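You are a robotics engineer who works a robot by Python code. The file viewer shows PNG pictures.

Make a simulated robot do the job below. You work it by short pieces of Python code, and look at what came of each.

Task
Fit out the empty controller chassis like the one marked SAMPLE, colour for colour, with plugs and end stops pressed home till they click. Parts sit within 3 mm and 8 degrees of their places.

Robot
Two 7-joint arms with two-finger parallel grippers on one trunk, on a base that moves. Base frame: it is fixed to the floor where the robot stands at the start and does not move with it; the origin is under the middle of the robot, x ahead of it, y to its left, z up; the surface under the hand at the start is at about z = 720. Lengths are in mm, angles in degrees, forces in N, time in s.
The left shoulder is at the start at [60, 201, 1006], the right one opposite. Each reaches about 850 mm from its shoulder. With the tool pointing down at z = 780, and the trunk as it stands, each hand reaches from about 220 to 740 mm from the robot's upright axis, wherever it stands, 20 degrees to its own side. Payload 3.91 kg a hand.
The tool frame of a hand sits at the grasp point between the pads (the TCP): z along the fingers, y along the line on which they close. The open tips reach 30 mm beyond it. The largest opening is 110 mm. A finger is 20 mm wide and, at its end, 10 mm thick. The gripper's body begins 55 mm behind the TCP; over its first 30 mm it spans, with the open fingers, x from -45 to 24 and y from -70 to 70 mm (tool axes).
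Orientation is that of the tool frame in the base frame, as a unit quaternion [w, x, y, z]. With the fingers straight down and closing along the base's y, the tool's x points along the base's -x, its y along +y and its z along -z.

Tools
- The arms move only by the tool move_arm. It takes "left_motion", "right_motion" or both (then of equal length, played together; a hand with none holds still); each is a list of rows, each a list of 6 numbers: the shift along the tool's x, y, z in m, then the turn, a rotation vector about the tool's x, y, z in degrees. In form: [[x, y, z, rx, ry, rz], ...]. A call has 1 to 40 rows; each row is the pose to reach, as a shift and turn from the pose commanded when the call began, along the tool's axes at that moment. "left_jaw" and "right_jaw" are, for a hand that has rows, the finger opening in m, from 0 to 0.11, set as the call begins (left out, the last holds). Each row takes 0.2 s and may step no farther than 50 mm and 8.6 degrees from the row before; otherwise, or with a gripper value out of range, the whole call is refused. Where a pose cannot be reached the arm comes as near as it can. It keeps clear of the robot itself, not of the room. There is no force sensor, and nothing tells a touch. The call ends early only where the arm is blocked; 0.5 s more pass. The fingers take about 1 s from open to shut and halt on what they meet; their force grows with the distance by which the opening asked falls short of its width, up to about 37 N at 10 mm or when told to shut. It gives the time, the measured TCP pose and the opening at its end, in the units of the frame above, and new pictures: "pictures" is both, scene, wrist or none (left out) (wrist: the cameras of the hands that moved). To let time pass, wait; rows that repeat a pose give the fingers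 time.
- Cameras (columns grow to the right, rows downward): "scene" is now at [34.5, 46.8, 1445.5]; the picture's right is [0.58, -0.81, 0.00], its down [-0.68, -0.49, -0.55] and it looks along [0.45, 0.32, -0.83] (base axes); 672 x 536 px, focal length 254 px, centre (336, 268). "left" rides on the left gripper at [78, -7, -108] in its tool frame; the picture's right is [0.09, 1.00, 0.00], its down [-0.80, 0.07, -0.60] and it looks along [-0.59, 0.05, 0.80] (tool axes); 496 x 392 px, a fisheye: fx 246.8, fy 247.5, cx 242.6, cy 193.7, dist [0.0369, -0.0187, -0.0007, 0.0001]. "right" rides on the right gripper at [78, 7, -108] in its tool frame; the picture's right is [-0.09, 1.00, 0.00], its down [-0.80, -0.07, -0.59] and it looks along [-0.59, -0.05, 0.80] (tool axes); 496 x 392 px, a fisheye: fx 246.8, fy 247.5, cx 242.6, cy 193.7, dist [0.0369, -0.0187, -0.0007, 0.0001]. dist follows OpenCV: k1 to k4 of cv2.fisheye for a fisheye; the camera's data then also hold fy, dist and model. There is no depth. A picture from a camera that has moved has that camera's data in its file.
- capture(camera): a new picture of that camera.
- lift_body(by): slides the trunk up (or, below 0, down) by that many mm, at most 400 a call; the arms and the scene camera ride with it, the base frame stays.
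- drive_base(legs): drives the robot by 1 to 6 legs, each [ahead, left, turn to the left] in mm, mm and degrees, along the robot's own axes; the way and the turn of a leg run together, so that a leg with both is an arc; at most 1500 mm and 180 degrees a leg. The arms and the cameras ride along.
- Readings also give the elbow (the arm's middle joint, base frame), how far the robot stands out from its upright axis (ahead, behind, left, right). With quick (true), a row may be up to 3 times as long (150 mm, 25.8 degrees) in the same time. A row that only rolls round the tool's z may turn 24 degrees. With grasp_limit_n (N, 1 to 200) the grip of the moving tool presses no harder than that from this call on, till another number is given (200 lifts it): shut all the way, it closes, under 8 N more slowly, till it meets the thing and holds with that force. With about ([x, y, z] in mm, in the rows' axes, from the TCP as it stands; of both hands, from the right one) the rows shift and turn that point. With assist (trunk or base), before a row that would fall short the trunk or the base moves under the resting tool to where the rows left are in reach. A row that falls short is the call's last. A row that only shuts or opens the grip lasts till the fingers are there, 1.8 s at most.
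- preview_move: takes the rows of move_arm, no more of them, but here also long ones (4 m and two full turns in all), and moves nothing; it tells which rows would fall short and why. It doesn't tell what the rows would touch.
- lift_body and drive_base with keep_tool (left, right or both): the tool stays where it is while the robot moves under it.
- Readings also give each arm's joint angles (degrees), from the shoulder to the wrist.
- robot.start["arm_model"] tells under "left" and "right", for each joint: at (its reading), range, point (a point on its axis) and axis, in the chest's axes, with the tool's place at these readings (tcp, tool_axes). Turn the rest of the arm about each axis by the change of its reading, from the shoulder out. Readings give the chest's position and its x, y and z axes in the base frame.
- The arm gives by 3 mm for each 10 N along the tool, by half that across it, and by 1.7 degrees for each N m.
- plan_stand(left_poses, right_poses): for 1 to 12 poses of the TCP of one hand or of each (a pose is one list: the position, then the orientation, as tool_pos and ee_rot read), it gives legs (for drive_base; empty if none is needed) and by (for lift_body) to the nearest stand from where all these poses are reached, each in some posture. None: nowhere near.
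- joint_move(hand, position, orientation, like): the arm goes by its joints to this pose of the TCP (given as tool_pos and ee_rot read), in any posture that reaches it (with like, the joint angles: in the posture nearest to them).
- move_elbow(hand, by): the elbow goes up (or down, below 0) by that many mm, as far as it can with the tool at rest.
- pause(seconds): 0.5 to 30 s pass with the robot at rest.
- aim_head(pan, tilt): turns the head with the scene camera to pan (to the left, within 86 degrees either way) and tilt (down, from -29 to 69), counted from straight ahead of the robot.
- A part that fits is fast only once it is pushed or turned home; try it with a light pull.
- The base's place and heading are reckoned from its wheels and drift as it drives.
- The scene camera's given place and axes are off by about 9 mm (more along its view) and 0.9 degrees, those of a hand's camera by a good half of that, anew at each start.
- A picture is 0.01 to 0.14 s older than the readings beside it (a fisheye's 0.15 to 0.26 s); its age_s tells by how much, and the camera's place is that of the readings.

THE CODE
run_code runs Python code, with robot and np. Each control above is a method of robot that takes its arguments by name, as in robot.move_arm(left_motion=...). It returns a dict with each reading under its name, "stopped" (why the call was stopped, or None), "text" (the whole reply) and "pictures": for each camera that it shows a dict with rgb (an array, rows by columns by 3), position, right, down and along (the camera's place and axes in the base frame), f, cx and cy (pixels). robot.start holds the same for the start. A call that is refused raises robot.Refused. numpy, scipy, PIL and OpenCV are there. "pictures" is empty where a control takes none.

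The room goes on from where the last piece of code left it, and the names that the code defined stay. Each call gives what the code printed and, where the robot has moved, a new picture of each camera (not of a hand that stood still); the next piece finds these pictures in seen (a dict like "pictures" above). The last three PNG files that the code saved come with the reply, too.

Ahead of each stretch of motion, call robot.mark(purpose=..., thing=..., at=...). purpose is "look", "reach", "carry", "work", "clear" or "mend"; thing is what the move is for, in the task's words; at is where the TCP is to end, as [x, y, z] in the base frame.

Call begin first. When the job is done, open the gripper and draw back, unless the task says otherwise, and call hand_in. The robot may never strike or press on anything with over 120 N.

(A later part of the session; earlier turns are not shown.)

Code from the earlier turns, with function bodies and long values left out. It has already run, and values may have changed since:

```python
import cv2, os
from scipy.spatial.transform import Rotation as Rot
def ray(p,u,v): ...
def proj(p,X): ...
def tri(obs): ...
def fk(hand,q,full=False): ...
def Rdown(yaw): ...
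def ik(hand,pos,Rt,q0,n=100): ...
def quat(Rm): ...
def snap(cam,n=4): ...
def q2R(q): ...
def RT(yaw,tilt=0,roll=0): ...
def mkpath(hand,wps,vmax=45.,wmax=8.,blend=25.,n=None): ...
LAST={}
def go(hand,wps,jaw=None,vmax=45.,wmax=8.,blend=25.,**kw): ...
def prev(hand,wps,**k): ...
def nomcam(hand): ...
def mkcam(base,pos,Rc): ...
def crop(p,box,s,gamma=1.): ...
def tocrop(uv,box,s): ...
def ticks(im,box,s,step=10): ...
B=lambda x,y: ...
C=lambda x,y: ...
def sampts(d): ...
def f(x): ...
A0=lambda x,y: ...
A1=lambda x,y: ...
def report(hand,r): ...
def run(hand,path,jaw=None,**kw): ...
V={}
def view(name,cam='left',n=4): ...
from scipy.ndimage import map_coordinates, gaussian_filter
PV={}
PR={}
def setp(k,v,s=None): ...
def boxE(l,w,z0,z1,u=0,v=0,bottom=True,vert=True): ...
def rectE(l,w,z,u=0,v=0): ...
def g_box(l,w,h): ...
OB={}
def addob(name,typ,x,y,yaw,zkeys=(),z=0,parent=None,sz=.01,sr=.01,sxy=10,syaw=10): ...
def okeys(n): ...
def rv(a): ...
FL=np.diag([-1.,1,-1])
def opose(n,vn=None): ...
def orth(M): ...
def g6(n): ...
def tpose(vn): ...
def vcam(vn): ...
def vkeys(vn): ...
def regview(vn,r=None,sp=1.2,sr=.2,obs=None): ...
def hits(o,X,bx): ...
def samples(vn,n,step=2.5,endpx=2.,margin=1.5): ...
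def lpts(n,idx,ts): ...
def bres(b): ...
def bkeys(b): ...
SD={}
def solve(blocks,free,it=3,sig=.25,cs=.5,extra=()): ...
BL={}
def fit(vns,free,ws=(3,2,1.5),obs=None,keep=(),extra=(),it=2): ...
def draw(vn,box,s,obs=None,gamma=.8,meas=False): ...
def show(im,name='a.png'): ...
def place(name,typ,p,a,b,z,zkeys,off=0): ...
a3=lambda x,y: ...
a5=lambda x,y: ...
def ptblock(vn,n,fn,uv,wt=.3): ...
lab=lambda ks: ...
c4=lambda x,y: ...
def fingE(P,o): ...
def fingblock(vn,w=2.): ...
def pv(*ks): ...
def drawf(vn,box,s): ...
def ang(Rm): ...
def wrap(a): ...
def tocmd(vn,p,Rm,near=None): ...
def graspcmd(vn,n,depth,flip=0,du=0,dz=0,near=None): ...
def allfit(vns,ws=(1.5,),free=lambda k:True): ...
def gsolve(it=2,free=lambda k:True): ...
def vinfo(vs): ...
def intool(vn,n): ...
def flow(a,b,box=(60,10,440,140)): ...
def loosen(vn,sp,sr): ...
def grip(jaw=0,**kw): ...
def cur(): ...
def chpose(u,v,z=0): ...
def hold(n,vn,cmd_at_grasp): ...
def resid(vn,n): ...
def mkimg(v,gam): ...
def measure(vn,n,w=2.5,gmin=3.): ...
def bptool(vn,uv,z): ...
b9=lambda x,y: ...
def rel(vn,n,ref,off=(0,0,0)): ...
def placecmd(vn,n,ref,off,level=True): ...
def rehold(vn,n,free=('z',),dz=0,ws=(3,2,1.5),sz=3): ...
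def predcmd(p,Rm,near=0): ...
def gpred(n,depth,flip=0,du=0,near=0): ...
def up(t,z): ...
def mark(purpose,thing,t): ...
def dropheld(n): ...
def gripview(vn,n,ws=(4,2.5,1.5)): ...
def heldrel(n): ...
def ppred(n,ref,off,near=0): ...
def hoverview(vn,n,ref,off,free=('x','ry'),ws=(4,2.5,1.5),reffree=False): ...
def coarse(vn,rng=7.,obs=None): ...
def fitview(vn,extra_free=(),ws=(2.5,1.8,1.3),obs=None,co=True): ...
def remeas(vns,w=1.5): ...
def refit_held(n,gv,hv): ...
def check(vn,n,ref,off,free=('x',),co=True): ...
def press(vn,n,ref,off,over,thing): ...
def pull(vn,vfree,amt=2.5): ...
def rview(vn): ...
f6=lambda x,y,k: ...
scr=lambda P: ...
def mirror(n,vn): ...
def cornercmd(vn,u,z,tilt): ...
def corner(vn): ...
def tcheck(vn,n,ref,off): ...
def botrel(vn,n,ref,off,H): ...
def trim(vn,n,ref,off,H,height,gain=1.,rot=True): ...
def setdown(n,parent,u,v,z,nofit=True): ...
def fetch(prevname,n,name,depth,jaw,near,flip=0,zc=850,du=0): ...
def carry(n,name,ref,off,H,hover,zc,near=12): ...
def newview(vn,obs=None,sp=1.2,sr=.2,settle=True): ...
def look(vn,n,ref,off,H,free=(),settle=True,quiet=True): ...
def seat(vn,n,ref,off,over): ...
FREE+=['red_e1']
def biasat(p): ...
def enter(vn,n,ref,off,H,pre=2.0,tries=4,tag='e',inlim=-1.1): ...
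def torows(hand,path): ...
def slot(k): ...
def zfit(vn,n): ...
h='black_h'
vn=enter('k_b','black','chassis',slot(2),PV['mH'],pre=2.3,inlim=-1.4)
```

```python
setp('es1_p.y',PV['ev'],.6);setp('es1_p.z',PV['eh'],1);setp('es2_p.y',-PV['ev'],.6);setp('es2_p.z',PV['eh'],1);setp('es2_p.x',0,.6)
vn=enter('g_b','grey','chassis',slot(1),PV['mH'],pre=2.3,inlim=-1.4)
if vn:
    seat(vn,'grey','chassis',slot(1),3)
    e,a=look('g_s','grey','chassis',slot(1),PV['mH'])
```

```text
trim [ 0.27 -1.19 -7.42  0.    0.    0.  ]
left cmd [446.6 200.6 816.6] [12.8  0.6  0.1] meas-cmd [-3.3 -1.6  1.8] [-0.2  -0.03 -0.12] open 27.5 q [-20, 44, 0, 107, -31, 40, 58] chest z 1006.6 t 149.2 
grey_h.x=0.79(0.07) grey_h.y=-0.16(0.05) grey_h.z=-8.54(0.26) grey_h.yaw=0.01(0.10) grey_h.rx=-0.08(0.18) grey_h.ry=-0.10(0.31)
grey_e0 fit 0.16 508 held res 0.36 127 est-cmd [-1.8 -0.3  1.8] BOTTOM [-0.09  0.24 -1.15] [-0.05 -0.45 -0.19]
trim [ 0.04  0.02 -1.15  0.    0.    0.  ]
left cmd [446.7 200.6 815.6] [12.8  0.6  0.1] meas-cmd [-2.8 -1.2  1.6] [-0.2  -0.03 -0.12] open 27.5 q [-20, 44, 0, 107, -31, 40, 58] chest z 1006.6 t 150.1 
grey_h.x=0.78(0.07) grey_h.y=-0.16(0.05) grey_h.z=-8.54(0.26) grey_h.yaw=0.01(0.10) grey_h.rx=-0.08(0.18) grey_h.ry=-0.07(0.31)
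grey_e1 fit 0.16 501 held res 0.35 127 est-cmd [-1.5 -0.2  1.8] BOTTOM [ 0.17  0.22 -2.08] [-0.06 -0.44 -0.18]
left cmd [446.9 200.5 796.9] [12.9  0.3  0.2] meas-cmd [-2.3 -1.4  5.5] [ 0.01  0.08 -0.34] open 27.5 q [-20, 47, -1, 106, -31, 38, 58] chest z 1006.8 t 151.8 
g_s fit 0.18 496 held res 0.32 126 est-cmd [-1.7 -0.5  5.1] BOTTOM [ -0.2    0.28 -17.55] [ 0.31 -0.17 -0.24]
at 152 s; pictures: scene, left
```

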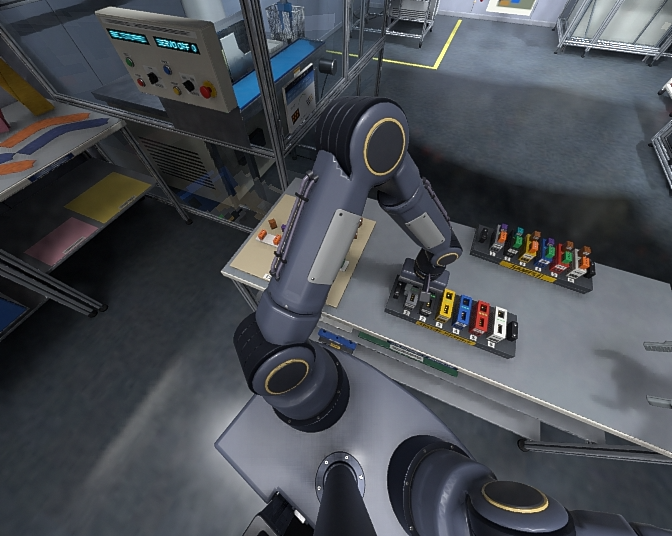

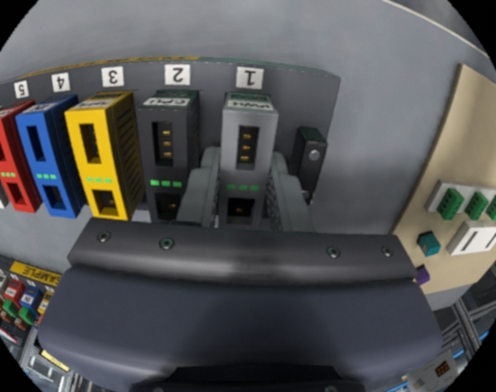

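```python
setdown('grey','chassis',-.3,slot(1)[1]+.2,39.8)
MODS=['grey','black','yellow','blue','red','white']
def fitplaced(names,vns,free=('x','y','yaw','z')):
    sv={v:BL.get(v) for v in vns};nf={n:OB[n].get('nofit') for n in names}
    for n in names: OB[n]['nofit']=False
    o=fit(vns,lambda k:k.split('.')[0] in names and k.split('.')[1] in free,ws=(2,1.4),obs=names)
    for n in names: OB[n]['nofit']=nf[n];pv(n)
    for v in vns:
        BL.pop(v)
        if sv[v]: BL[v]=sv[v]
    return o
for n in('es1_p','es2_p'): PR[n+'.z']=(PV[n+'.z'],2)
for n in MODS: PR[n+'_p.z']=(39.8,2);PR[n+'_p.x']=(0,.8)
print(fitplaced([m+'_p' for m in MODS[1:]]+['es1_p','es2_p'],['r_b2','r_s','b_b','b_s','y_b','y_s','k_b','k_s','g_b','g_s']))
fetch('grey module','o1','orange plug',13,38,13,zc=850)
gripview('o1_a','o1');zfit('o1_a','o1')
show(draw('o1_a',(150,60,350,235),6,gamma=.8))
```

```text
black_p.x=-0.15(0.15) black_p.y=68.76(0.11) black_p.z=40.00(0.28) black_p.yaw=-0.58(0.11)
yellow_p.x=0.38(0.05) yellow_p.y=22.68(0.05) yellow_p.z=39.70(0.09) yellow_p.yaw=0.10(0.06)
blue_p.x=-0.37(0.04) blue_p.y=-23.45(0.04) blue_p.z=39.67(0.06) blue_p.yaw=-0.09(0.05)
red_p.x=-0.28(0.03) red_p.y=-69.40(0.04) red_p.z=39.58(0.05) red_p.yaw=-0.07(0.05)
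white_p.x=-0.23(0.03) white_p.y=-114.70(0.04) white_p.z=39.44(0.05) white_p.yaw=-0.17(0.05)
es1_p.x=-0.18(0.05) es1_p.y=158.05(0.08) es1_p.z=26.19(0.10) es1_p.yaw=0.15(0.16)
es2_p.x=0.10(0.08) es2_p.y=-158.29(0.12) es2_p.z=24.57(0.14) es2_p.yaw=-0.32(0.19)
(0.15463519801349107, 5272)
[391.9 617.5 774.   12.9   0.3   0.1]
14 every row is in reach
left cmd [446.9 200.5 796.9] [12.9  0.3  0.2] meas-cmd [-3.1 -1.3  1.1] [-0.1   0.06 -0.12] open 37.9 q [-20, 47, -1, 106, -32, 37, 59] chest z 1006.5 t 153.1 
left cmd [391.9 617.5 774. ] [12.9  0.3  0.1] meas-cmd [-2.2 -1.3  1.9] [-0.17  0.05 -0.11] open 37.9 q [38, 33, -5, 100, -21, 36, -13] chest z 1006.8 t 156.9 
left cmd [391.9 617.5 774. ] [12.9  0.3  0.1] meas-cmd [-1.9 -1.3  1.9] [-0.06  0.06 -0.11] open 15.0 q [38, 33, -5, 100, -21, 36, -13] chest z 1006.8 t 157.9 
(0.2004306954381592, 557)
o1_a d [ 0.29 -0.98 -0.84 -0.14 -0.01 -0.11] est-cmd [-1.5 -1.2  1.3] [-0.21 -0.17 -0.15] read-cmd [-1.9 -1.3  1.9] cam-cmd [-1.7  0.9  2.4]
held [ -0.49  -0.   -17.23] 0
o1_h.x=0.06(0.10) o1_h.y=-0.13(0.08) o1_h.z=-17.24(0.05) o1_h.yaw=0.04(0.26) o1_h.rx=0.05(0.27) o1_h.ry=-0.43(0.42)
o1_a o1_h {0: 0.14, 1: 0.38, 2: 0.43, 3: -0.83, 4: -0.15, 8: -0.18, 9: 0.07}
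o1_a was -17.24 now [np.float64(-18.18), np.float64(0.42), np.float64(-0.01)] 0.7
at 158 s; pictures: scene, left, a.png
```

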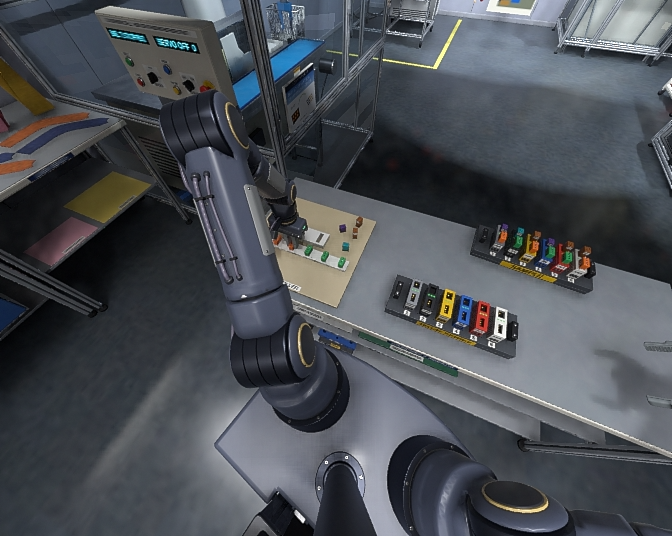

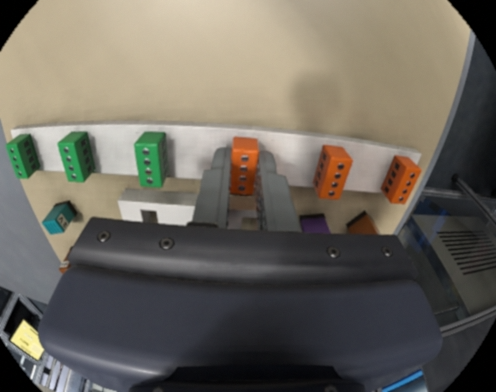

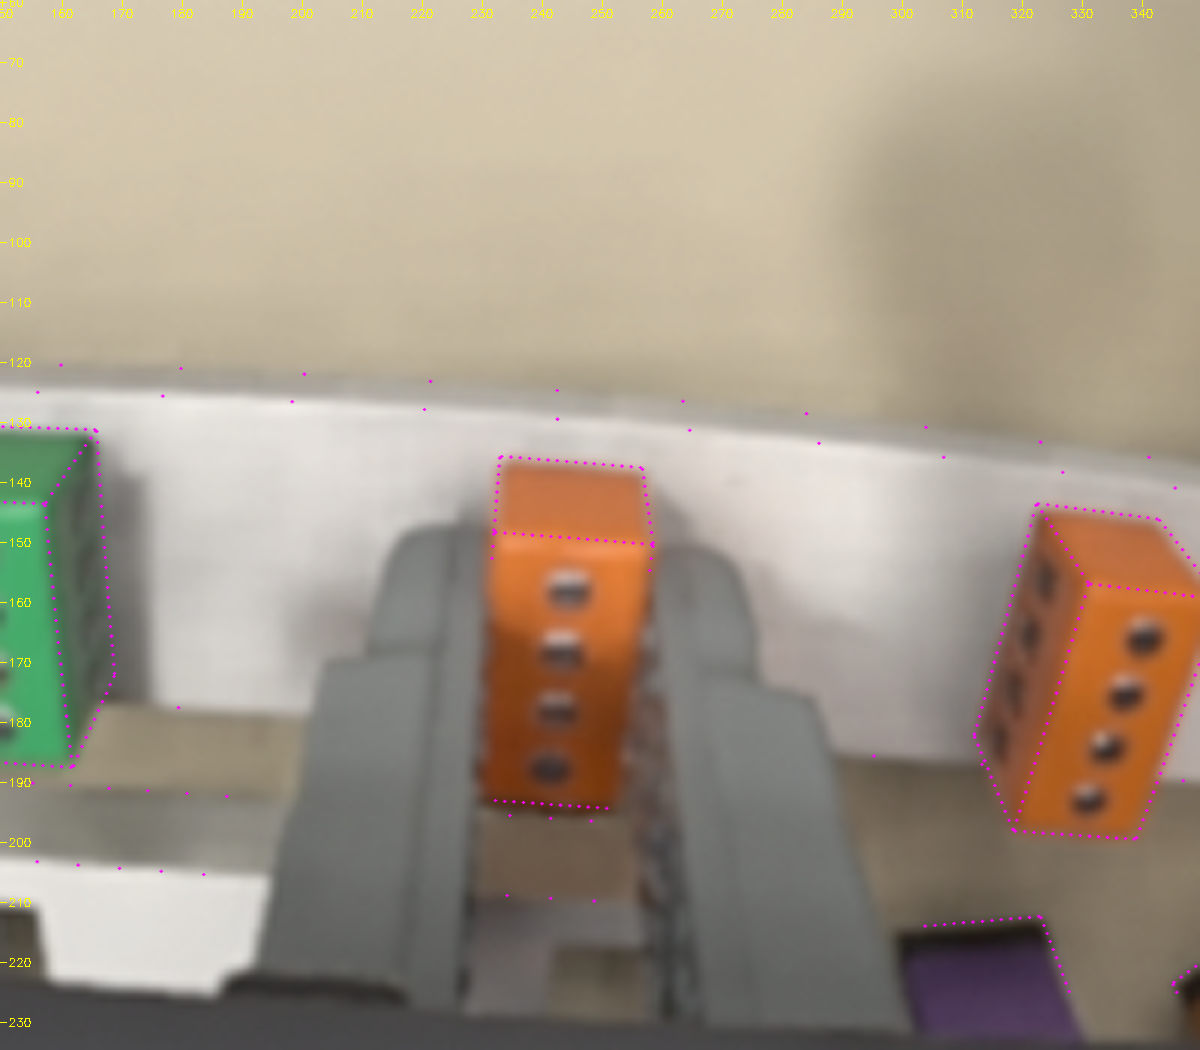

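```python
def around(vn,n,s=10,r=32,gamma=.55,ov=True):
    p,Rm=opose(n,vn);uv=proj(vcam(vn),p-Rm[:,2]*8);x,y=int(uv[0]),int(uv[1]);x=min(max(x,r),496-r)
    box=(x-r,y-r-10,x+r,y+r+10);return draw(vn,box,s,[n] if ov else [],gamma=gamma)
show(np.vstack([np.hstack([around(v,'es1_p',6,ov=o) for v in('g_b','k_b','k_s','y_s')]) for o in(True,False)]),'a.png')
show(np.vstack([np.hstack([around(v,'es2_p',6,ov=o) for v in('w_b','w_g','r_b2','r_s')]) for o in(True,False)]),'b.png')
```

```text
at 158 s; pictures: a.png, b.png
```

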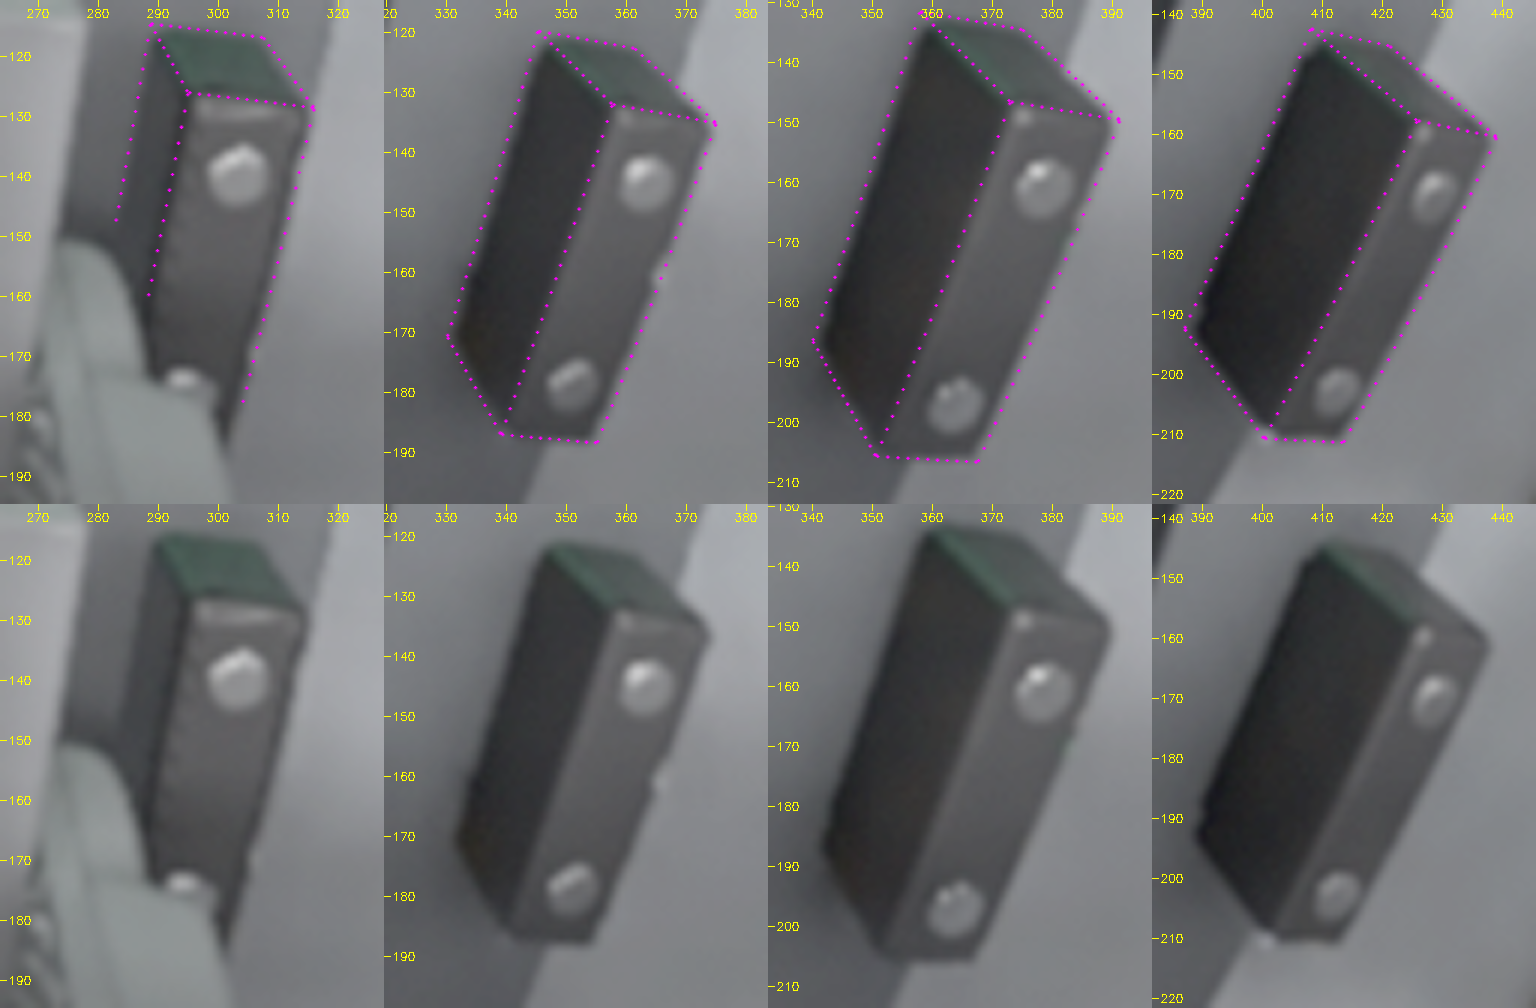

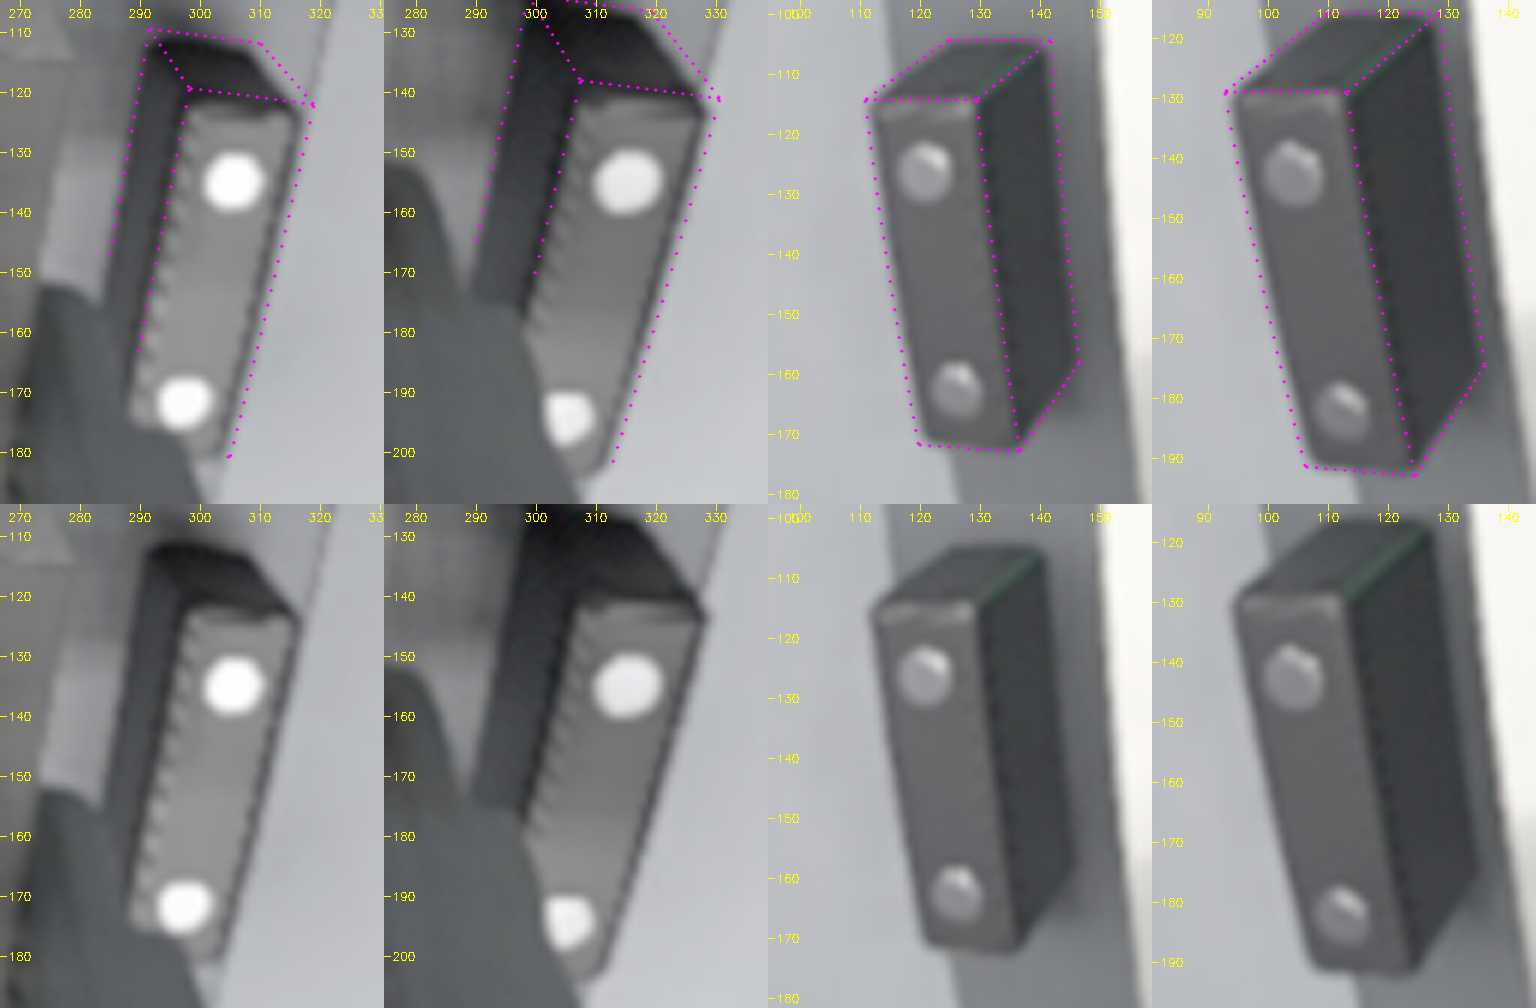

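```python
def blob(vn,uv,r):
    g_=V[vn]['rgb'].astype(float).mean(2);uv=np.array(uv,float)
    yy,xx=np.mgrid[-r:r+.01:.25,-r:r+.01:.25];rr=np.hypot(xx,yy)
    for _ in range(4):
        a=map_coordinates(g_,[uv[1]+yy,uv[0]+xx],order=1);bg=np.median(a[(rr>r*.85)&(rr<=r)]);fg=np.median(a[rr<r*.4])
        m=np.clip((a-bg)/(fg-bg+1e-6),0,1);m=(m>.5)*(rr<=r)
        if m.sum()==0: return None
        uv+=[(m*xx).sum()/m.sum(),(m*yy).sum()/m.sum()]
    return uv
def screws(n,vns,skip=()):
    out=[]
    for s_ in(-15,15):
        obs=[]
        for vn in vns:
            if (vn,s_) in skip: continue
            p,Rm=opose(n,vn);cam=vcam(vn);X=p+Rm@[s_,0,.8];uv=proj(cam,X);r=5.3*247/np.linalg.norm(X-cam['position'])
            b=blob(vn,uv,r)
            if b is not None: obs.append((cam,b))
        X,res=tri(obs);p2,R2=opose('chassis');print(n,s_,(R2.T@(X-p2)).round(2),res)
screws('es1_p',['g_b','g_s','k_b','k_s','y_b','y_s','b_b','b_s'],skip=[('g_b',15),('g_s',15)])
screws('es2_p',['w_b','w_c','w_g','r_b2','r_s'],skip=[('w_g',-15)])
```

```text
es1_p -15 [-16.47 156.82  29.78] [[-0.5, 0.0], [-0.2, 0.2], [0.7, 0.2], [0.6, -0.0], [0.2, 0.0], [-1.1, -0.3], [-0.3, -0.2], [0.5, 0.0]]
es1_p 15 [ 12.16 155.55  31.58] [[0.7, 1.2], [-0.1, 0.2], [-0.6, -0.9], [-1.4, -0.7], [0.5, -0.0], [0.7, 0.3]]
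es2_p -15 [ -15.27 -158.16   25.58] [[0.8, -0.7], [-1.1, 0.5], [-0.2, 0.1], [-0.1, -0.1]]
es2_p 15 [  14.32 -157.91   25.98] [[0.2, -0.4], [-0.1, 0.3], [-0.1, 0.1], [-0.1, 0.1], [0.1, -0.2]]
at 158 s; pictures: none, as the robot has not moved
```

```python
def circ(vn,X,rad=3.0,it=4):
    cam=vcam(vn);g_=gaussian_filter((V[vn]['rgb'].astype(float).mean(2)),.5);th=np.linspace(0,2*np.pi,32,endpoint=False)
    c0=proj(cam,X);ring=proj(cam,X+rad*np.stack([np.cos(th),np.sin(th),0*th],1))-c0;best=(-1e9,None)
    for dx in np.arange(-3,3.01,.125):
        for dy in np.arange(-3,3.01,.125):
            q=c0+[dx,dy];i_=map_coordinates(g_,(q+ring*.78).T[::-1],order=1);o_=map_coordinates(g_,(q+ring*1.22).T[::-1],order=1)
            sc=np.sum(np.tanh((i_-o_)/np.maximum(o_,10)*2))
            if sc>best[0]:best=(sc,q)
    return best[1]
def screws(n,vns,v0,skip=()):
    p2,R2=opose('chassis')
    for s_ in(-15,15):
        obs=[];o=[]
        for vn in vns:
            if (vn,s_) in skip: continue
            p,Rm=opose(n,vn);b=circ(vn,p+Rm@[s_,0,.8]);cam=vcam(vn);obs.append((cam,b))
            c0=R2.T@(cam['position']-p2);d=R2.T@ray(cam,*b);X=c0+d*(v0-c0[1])/d[1];o.append((vn,round(X[0],1),round(X[2],1)))
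        X,res=tri(obs);print(n,s_,(R2.T@(X-p2)).round(2),np.abs(res).max(),[(a,float(b),float(c_)) for a,b,c_ in o])
screws('es1_p',['g_b','g_s','k_b','k_s','y_b','y_s','b_b','b_s'],158,skip=[('g_b',15),('g_s',15)])
screws('es2_p',['w_b','w_c','w_g','r_b2','r_s'],-158,skip=[('w_g',-15)])
for v in('es1f','es1h','es1i'):
    V[v]['obs']=['chassis','mat','yellow','strip'];fitview(v,co=False);BL.pop(v)
    tp,tR=tpose(v);p2,R2=opose('chassis');print(v,(R2.T@(tp-p2)).round(2))
    for s_ in(-15,15):
        X=p2+R2@[s_,158,26.5];b=circ(v,X);cam=vcam(v);c0=R2.T@(cam['position']-p2);d=R2.T@ray(cam,*b);print('   ',(c0+d*(s_-.1-c0[0])/d[0]).round(2))
for v in('es2d','es2e'):
    for s_ in(-15,15):
        X=p2+R2@[s_,-158,26];b=circ(v,X);cam=vcam(v);c0=R2.T@(cam['position']-p2);d=R2.T@ray(cam,*b);print(v,(c0+d*(s_-.1-c0[0])/d[0]).round(2))
```

```text
es1_p -15 [-15.36 158.1   26.18] 0.7 [('g_b', -15.3, 26.9), ('g_s', -15.1, 26.7), ('k_b', -15.5, 26.8), ('k_s', -15.1, 26.7), ('y_b', -15.6, 25.8), ('y_s', -15.6, 26.2), ('b_b', -15.8, 25.8), ('b_s', -15.9, 26.4)]
es1_p 15 [ 13.75 157.14  27.28] 0.9 [('k_b', 14.3, 25.6), ('k_s', 14.6, 27.0), ('y_b', 15.1, 26.4), ('y_s', 14.4, 26.3), ('b_b', 13.4, 26.2), ('b_s', 13.9, 26.5)]
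es2_p -15 [ -15.35 -158.04   25.58] 1.1 [('w_b', -16.7, 24.3), ('w_c', -13.6, 27.8), ('r_b2', -15.3, 25.5), ('r_s', -15.2, 25.3)]
es2_p 15 [  14.1  -157.96   25.38] 0.5 [('w_b', 13.7, 25.4), ('w_c', 14.4, 25.6), ('w_g', 14.3, 25.7), ('r_b2', 14.1, 24.8), ('r_s', 14.5, 25.3)]
es1f [ -0.27 157.96  39.27]
    [-15.1  157.93  25.94]
    [ 14.9  157.83  25.87]
es1h [  0.27 157.92  34.01]
    [-15.1  157.93  25.83]
    [ 14.9  157.84  26.4 ]
es1i [  0.24 157.95  34.02]
    [-15.1  157.94  25.68]
    [ 14.9  157.92  26.39]
es2d [ -15.1  -157.79   25.54]
es2d [  14.9  -157.77   25.97]
es2e [ -15.1  -157.79   25.54]
es2e [  14.9  -157.77   25.97]
at 158 s; pictures: none, as the robot has not moved
```

```python
setp('es1_p.z',25.2,.5)
for m in MODS[1:]: OB[m+'_p']['nofit']=False
PS=8.5
def lookp(vn,n,mod,off,H,free=('x',),modfree=('x','y','yaw'),settle=True):
    newview(vn,sp=3,settle=settle);h=n+'_h';OB[h]['nofit']=True;nf=OB[mod]['nofit'];OB[mod]['nofit']=True
    o=fitview(vn);OB[h]['nofit']=False;OB[mod]['nofit']=False
    for a in modfree: PR[mod+'.'+a]=(PV[mod+'.'+a],{'x':.5,'y':.5,'yaw':.5,'z':3,'ry':1.5}[a])
    om=fit([vn],lambda k:k in[mod+'.'+a for a in modfree],ws=(2.2,1.4),obs=[mod])
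    if free:
        PR[h+'.x']=(PV[h+'.x'],.3)
        if 'z' in free: PR[h+'.z']=(PV[h+'.z'],3)
        fit([vn],lambda k:k in[h+'.'+a for a in free],ws=(2.2,1.4),obs=[h])
    b=measure(vn,h,1.5);r_=bres(b) if b else np.array([9.])
    e,a=botrel(vn,n,mod,off,H);tp,tR=tpose(vn)
    print(vn,'fit %.2f/%d mod %.2f/%d held %.2f/%d'%(o+om+(np.median(np.abs(r_)),len(r_))),'held x,z',np.array([PV[h+'.x'],PV[h+'.z']]),'mod',np.array([PV[mod+'.'+k] for k in('x','y','z','yaw','ry')]),'est-cmd',(tp-V[vn]['cmd'][:3]).round(1),'BOTTOM',e,a)
    BL.pop(vn);return e,a
def levelprior(n,vn):
    h=n+'_h';q,a=intool(vn,n);tp,tR=tpose(vn);Rr=(tR@FL).T@rv(np.array([0,0,ang(tR)[0]]));w=np.degrees(Rot.from_matrix(Rr).as_rotvec())
    w=rv(np.array([0,0,PV[h+'.yaw']])).T@w
    PV[h+'.ry']=w[1];PR[h+'.ry']=(w[1],.01);PV[h+'.y']=-.1;PV[h+'.rx']=0;PV[h+'.yaw']=round(PV[h+'.yaw']/90)*90.
    k=BL[vn];fit([vn],lambda k:k==h+'.x',ws=(2,1.4),obs=[h]);BL[vn]=k;pv(h)
levelprior('o1','o1_a')
POFF=(-20.9,0,PV['ph']);PH=PV['ph']+PS
carry('o1','orange plug','white_p',POFF,PH,6,862)
e,a=lookp('o1_b','o1','white_p',POFF,PH)
show(draw('o1_b',(170,80,330,235),7,gamma=.8))
```

```text
o1_h.x=0.11(0.09) o1_h.y=-0.10(0.08) o1_h.z=-17.24(0.70) o1_h.yaw=0.00(0.26) o1_h.rx=0.00(0.27)
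[478.3 -27.2 842.8  12.5   0.1  -0.1]
19 every row is in reach
left cmd [478.3 -27.2 842.8] [12.5  0.1 -0.1] meas-cmd [-2.1 -0.7  1. ] [ 0.18 -0.13  0.2 ] open 15.0 q [-38, 66, 7, 68, -25, 62, 69] chest z 1005.1 t 162.7 
o1_b fit 0.13/872 mod 0.18/61 held 0.31/34 held x,z [  0.15 -17.24] mod [  -0.38 -114.59   39.44   -0.02    0.  ] est-cmd [-0.2  0.6  0.9] BOTTOM [2.17 1.32 5.65] [ 0.18 -0.03 -0.05]
at 163 s; pictures: scene, left, a.png
```

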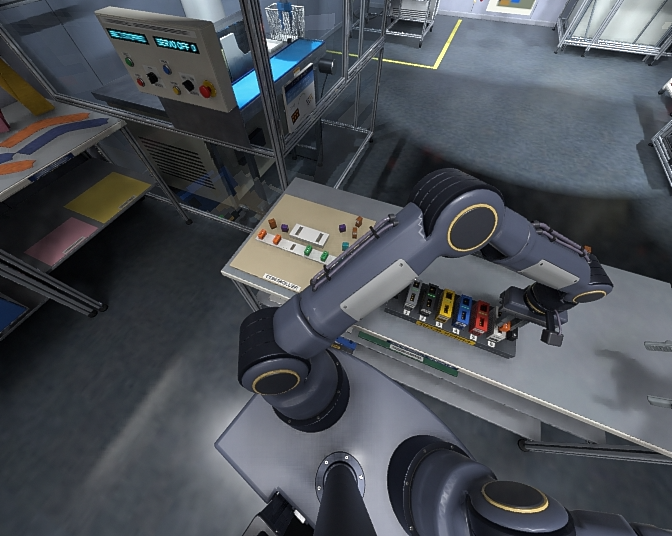

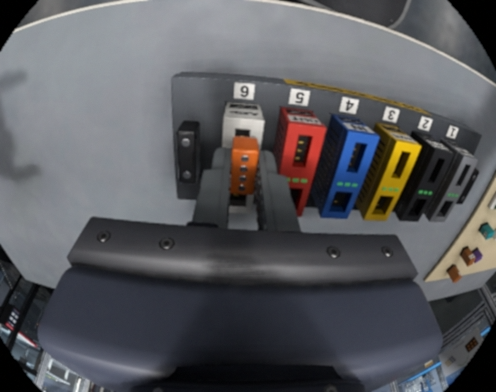

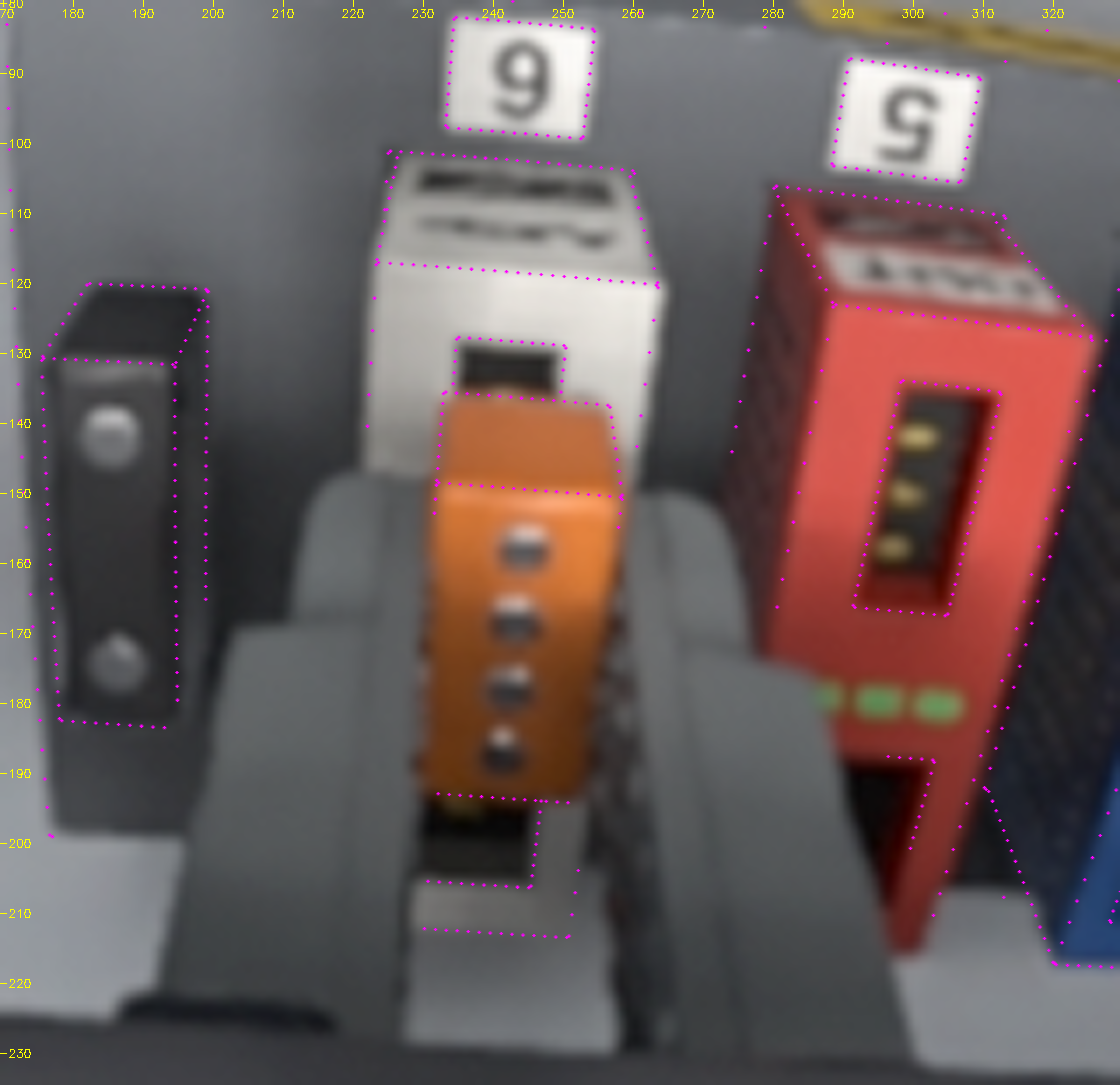

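```python
def enterp(vn,n,mod,off,H,pre=2.6,tries=4,tag='e',inlim=-1.7):
    e,a=botrel(vn,n,mod,off,H);R2=opose(mod)[1];zc=None
    bs=[biasat(tpose(vn)[0])]
    for i in range(tries):
        b=tpose(vn)[0]-V[vn]['cmd'][:3];bs.append(b);w=.45 if i==0 else .8;bb=w*b+(1-w)*np.mean(bs,0)
        if np.abs(a).max()>.9: t=placecmd(vn,n+'_h',mod,(off[0],off[1],H-pre))
        else: t=cur();t[:3]+=R2@np.array([-e[0],-e[1],-pre-e[2]])
        t[:2]+=(b-bb)[:2];print('trim',(t-cur()).round(2))
        if zc is None:
            zc=t[2];rows=[up(t,max(t[2]+pre+1.5,(t[2]+cur()[2])/2)),t] if e[2]>1.5 else [t]
        else: t[2]=zc;rows=[t]
        run('left',np.array(rows));vn='%s_%s%d'%(n,tag,i)
        e,a=lookp(vn,n,mod,off,H)
        if e[2]<inlim: FREE.append(vn);return vn
        if max(abs(e[0]),abs(e[1]))<.45: zc-=1.0
    print('not in yet');return None
vn=enterp('o1_b','o1','white_p',POFF,PH,pre=3,inlim=-2,tries=3)
```

```text
trim [-1.38 -1.31 -8.65  0.    0.    0.  ]
left cmd [476.9 -28.6 834.1] [12.5  0.1 -0.1] meas-cmd [-1.9  0.2  1.6] [ 0.18 -0.13  0.2 ] open 15.0 q [-38, 67, 7, 68, -25, 61, 69] chest z 1005.1 t 164.0 
o1_e0 fit 0.13/848 mod 0.30/51 held 0.28/36 held x,z [  0.05 -17.24] mod [  -0.55 -114.72   39.44   -0.24    0.  ] est-cmd [-0.9  0.3  1.3] BOTTOM [-0.2   0.16 -2.55] [0.09 0.06 0.16]
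at 165 s; pictures: scene, left
```

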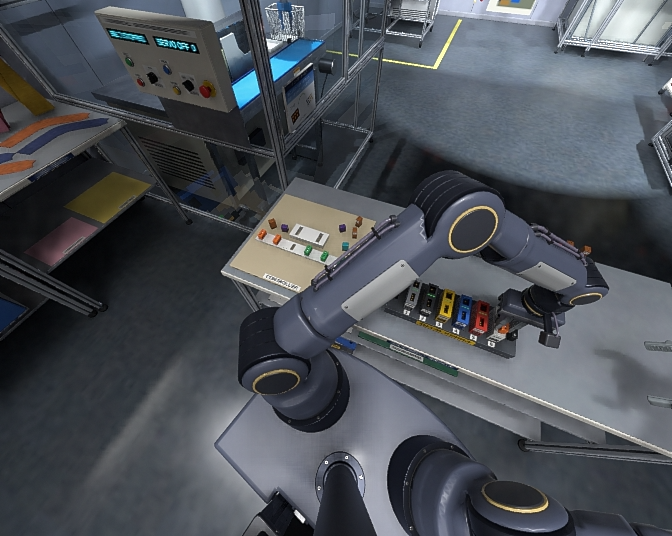

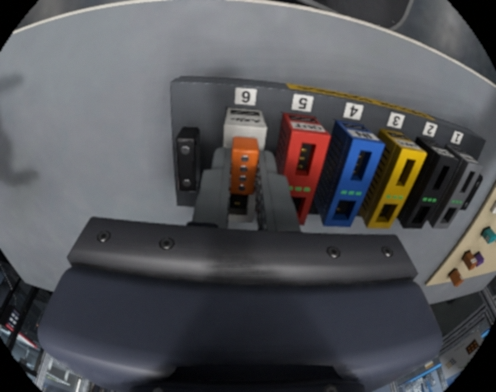

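```python
def pressp(vn,n,mod,off,over,thing):
    t=placecmd(vn,n+'_h',mod,off);t[3:]=cur()[3:];t[:2]=cur()[:2]+.5*(t[:2]-cur()[:2]);mark('work',thing,t)
    z0=cur()[2];z1=t[2]-over;m=max(3,int(np.ceil((z0-z1)/5.5))+1)
    s=np.minimum(1,(m-np.arange(m))/2.);s=np.cumsum(s)/s.sum()
    return run('left',np.array([up(t,z0+(z1-z0)*a) for a in s]))
pressp(vn,'o1','white_p',POFF,11,'orange plug')
e,a=lookp('o1_p1','o1','white_p',POFF,PH,free=(),modfree=())
pull('o1_p1',vn,2.4)
e,a=lookp('o1_q','o1','white_p',POFF,PH,free=(),modfree=())
show(np.hstack([draw(v,(205,90,285,225),7,gamma=.8) for v in('o1_p1','o1_q')]))
print(flow(V['o1_p1'],V['o1_q'],(222,95,270,135)),flow(V['o1_p1'],V['o1_q'],(232,135,258,195)),flow(V['o1_p1'],V['o1_q'],(285,100,400,200)))
```

```text
left cmd [477.  -28.6 817.2] [12.5  0.1 -0.1] meas-cmd [-2.  -0.9 12.7] [-0.17 -0.17  0.2 ] open 15.0 q [-38, 68, 7, 68, -25, 60, 69] chest z 1005.6 t 165.8 
o1_p1 fit 0.13/839 mod 0.39/46 held 0.44/37 held x,z [  0.05 -17.24] mod [  -0.55 -114.72   39.44   -0.24    0.  ] est-cmd [-0.5 -0.2 12.5] BOTTOM [ 0.23 -0.6  -8.32] [-0.15  0.02  0.21]
left cmd [477.  -28.6 830.8] [12.5  0.1 -0.1] meas-cmd [-1.6 -3.   1.7] [0.01 0.31 0.09] open 15.0 q [-38, 68, 7, 68, -24, 61, 69] chest z 1006.0 t 167.0 
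o1_q fit 0.14/840 mod 1.10/39 held 0.40/36 held x,z [  0.05 -17.24] mod [  -0.55 -114.72   39.44   -0.24    0.  ] est-cmd [-0.2 -0.9  0.6] BOTTOM [ 0.2  -1.22 -6.59] [0.08 0.23 0.16]
[[1.0041999816894531, -0.019600000232458115, 0.4885999858379364], [-0.0017999999690800905, 1.0130000114440918, -0.33709999918937683]] [[1.0441999435424805, 0.019600000232458115, -1.270799994468689], [-0.01940000057220459, 0.9973999857902527, 0.22529999911785126]] [[0.9886999726295471, 0.005400000140070915, 0.16519999504089355], [-0.0034000000450760126, 0.9896000027656555, -0.31790000200271606]]
at 167 s; pictures: scene, left, a.png
```

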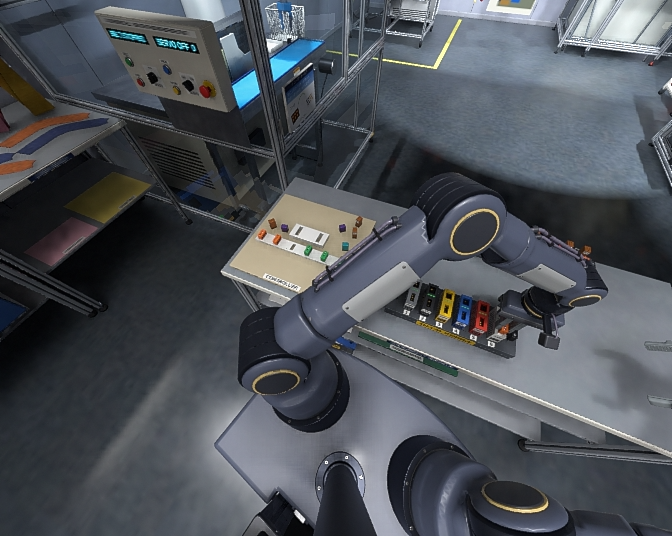

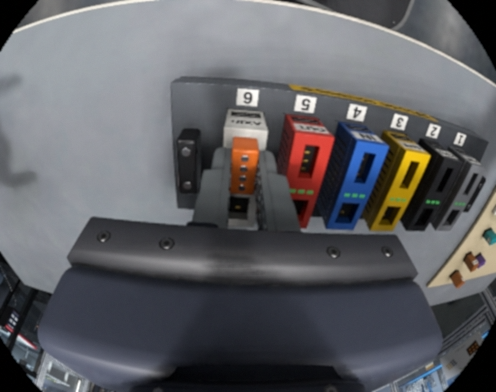

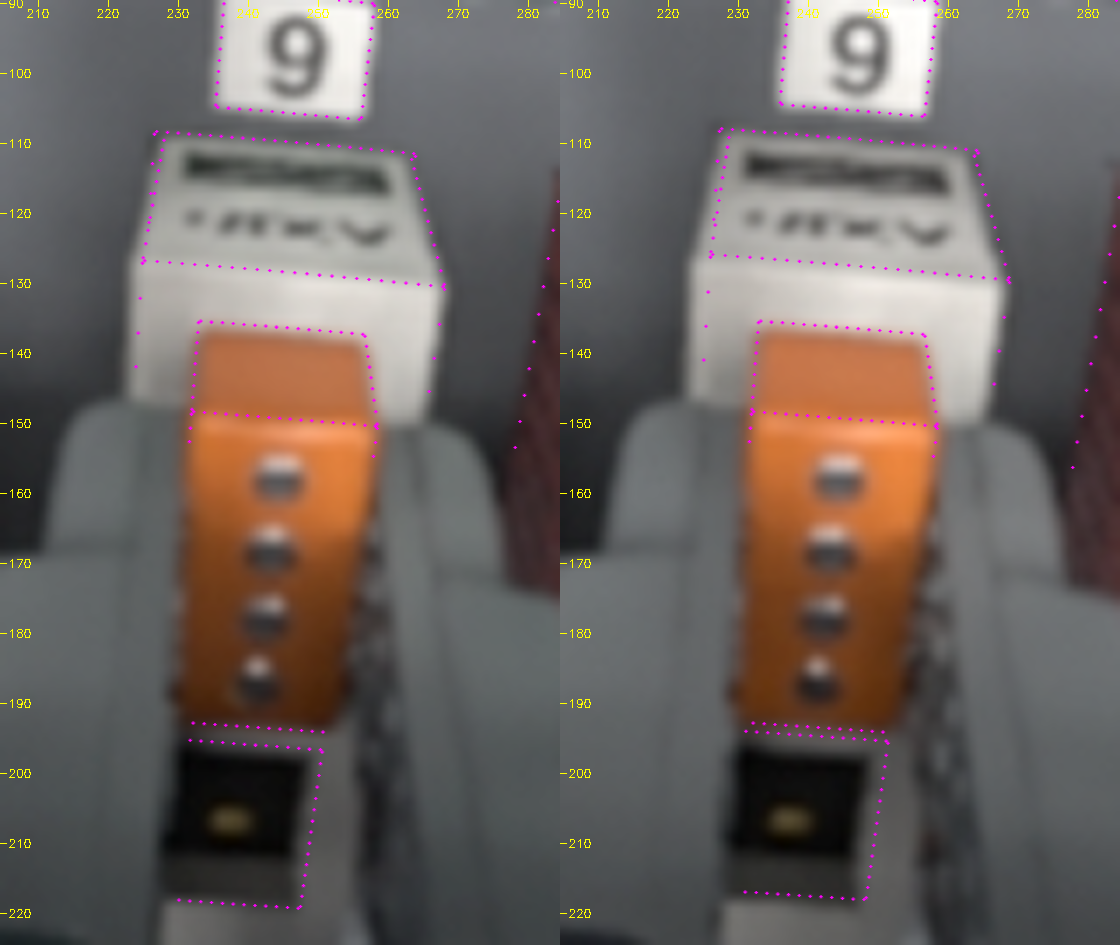

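```python
def shift(a,b,box):
    g=lambda p:cv2.cvtColor(p['rgb'],cv2.COLOR_RGB2GRAY)[box[1]:box[3],box[0]:box[2]].astype(np.float32)
    W=np.eye(2,3,dtype=np.float32);cc,W=cv2.findTransformECC(g(a),g(b),W,cv2.MOTION_TRANSLATION,(3,100,1e-5),None,1);return W[:,2].round(2)
def latched(a,b):
    print('shift: module front',shift(V[a],V[b],(222,110,270,133)),'back socket',shift(V[a],V[b],(232,195,254,221)),'plug',shift(V[a],V[b],(235,138,255,192)),'rise',round(tpose(b)[0][2]-tpose(a)[0][2],2))
latched('o1_p1','o1_q')
def lowerback(vp,vfree):
    dz=tpose(vfree)[0][2]-V[vfree]['cmd'][2];return run('left',np.array([up(cur(),tpose(vp)[0][2]-dz-1.2)]))
lowerback('o1_p1',vn)
setdown('o1','white_p',*POFF)
def getplug(prev_,n,name,mod,zc=862,jaw=34):
    fetch(prev_,n,name,13,jaw,13,zc=zc-8)
    gripview(n+'_a',n);assert 14<LAST['left']['left_opening']<16.5 and abs(PV[n+'_h.x'])<4
    levelprior(n,n+'_a');zfit(n+'_a',n)
    carry(n,name,mod,POFF,PH,5,zc)
    e,a=lookp(n+'_b',n,mod,POFF,PH)
    show(np.hstack([draw(n+'_a',(190,100,300,225),6),draw(n+'_b',(190,100,300,225),6)]))
getplug('orange plug','g3','green plug','red_p')
```

```text
shift: module front [-0.01  0.02] back socket [ 0.14 -0.03] plug [-0.   -0.07] rise 1.73
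left cmd [477.  -28.6 827.2] [12.5  0.1 -0.1] meas-cmd [-0.9 -1.9  2.5] [0.14 0.21 0.09] open 15.0 q [-38, 68, 7, 68, -25, 60, 69] chest z 1006.5 t 167.9 
[404.7 559.6 774.1  12.8   0.3   0.1]
17 every row is in reach
left cmd [477.  -28.6 827.2] [12.5  0.1 -0.1] meas-cmd [-0.3 -1.9  2.4] [0.14 0.21 0.09] open 33.8 q [-38, 68, 7, 68, -25, 60, 69] chest z 1006.4 t 168.6 
left cmd [404.7 559.6 774.1] [12.8  0.3  0.1] meas-cmd [-3.  -3.1  3.1] [-0.02  0.39 -0.14] open 33.8 q [30, 32, -4, 106, -26, 33, 0] chest z 1006.2 t 173.2 
left cmd [404.7 559.6 774.1] [12.8  0.3  0.1] meas-cmd [-3.4 -3.   3.5] [-0.03  0.51 -0.14] open 14.6 q [30, 32, -4, 106, -26, 33, 0] chest z 1006.2 t 173.9 
(0.18604680304026003, 455)
g3_a d [-0.45  0.12 -0.26 -0.08  0.04 -0.03] est-cmd [-3.3 -2.8  2.6] [-0.13 -0.48  0.03] read-cmd [-3.4 -3.   3.5] cam-cmd [-2.3 -2.8  2.2]
held [  2.06   0.79 -18.6 ] 0
g3_h.x=2.10(0.11) g3_h.y=-0.06(0.09) g3_h.z=-18.60(0.05) g3_h.yaw=-0.05(0.27) g3_h.rx=-0.04(0.28) g3_h.ry=-0.43(0.45)
g3_a g3_h {0: 0.38, 1: 0.83, 2: -1.65, 3: 0.95, 4: -0.03, 8: -0.19, 9: 0.14}
g3_h.x=2.13(0.10) g3_h.y=-0.10(0.09) g3_h.z=-18.60(0.05) g3_h.yaw=0.00(0.27) g3_h.rx=0.00(0.28)
g3_a was -18.6 now [np.float64(-15.78), np.float64(0.93), np.float64(-0.21)] 0.88
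[465.8  16.1 843.5  12.7  -0.2  -0. ]
16 every row is in reach
left cmd [465.8  16.1 843.5] [12.7 -0.2 -0. ] meas-cmd [-2.2 -0.2  3.3] [ 0.13  0.08 -0.03] open 14.6 q [-34, 60, 8, 79, -27, 58, 70] chest z 1006.5 t 178.3 
g3_b fit 0.16/889 mod 0.20/55 held 0.21/33 held x,z [  2.11 -18.6 ] mod [ -0.36 -69.28  39.58   0.04   0.  ] est-cmd [-1.   1.   2.5] BOTTOM [0.75 1.67 6.54] [ 0.31 -0.05 -0.1 ]
at 179 s; pictures: scene, left, a.png
```

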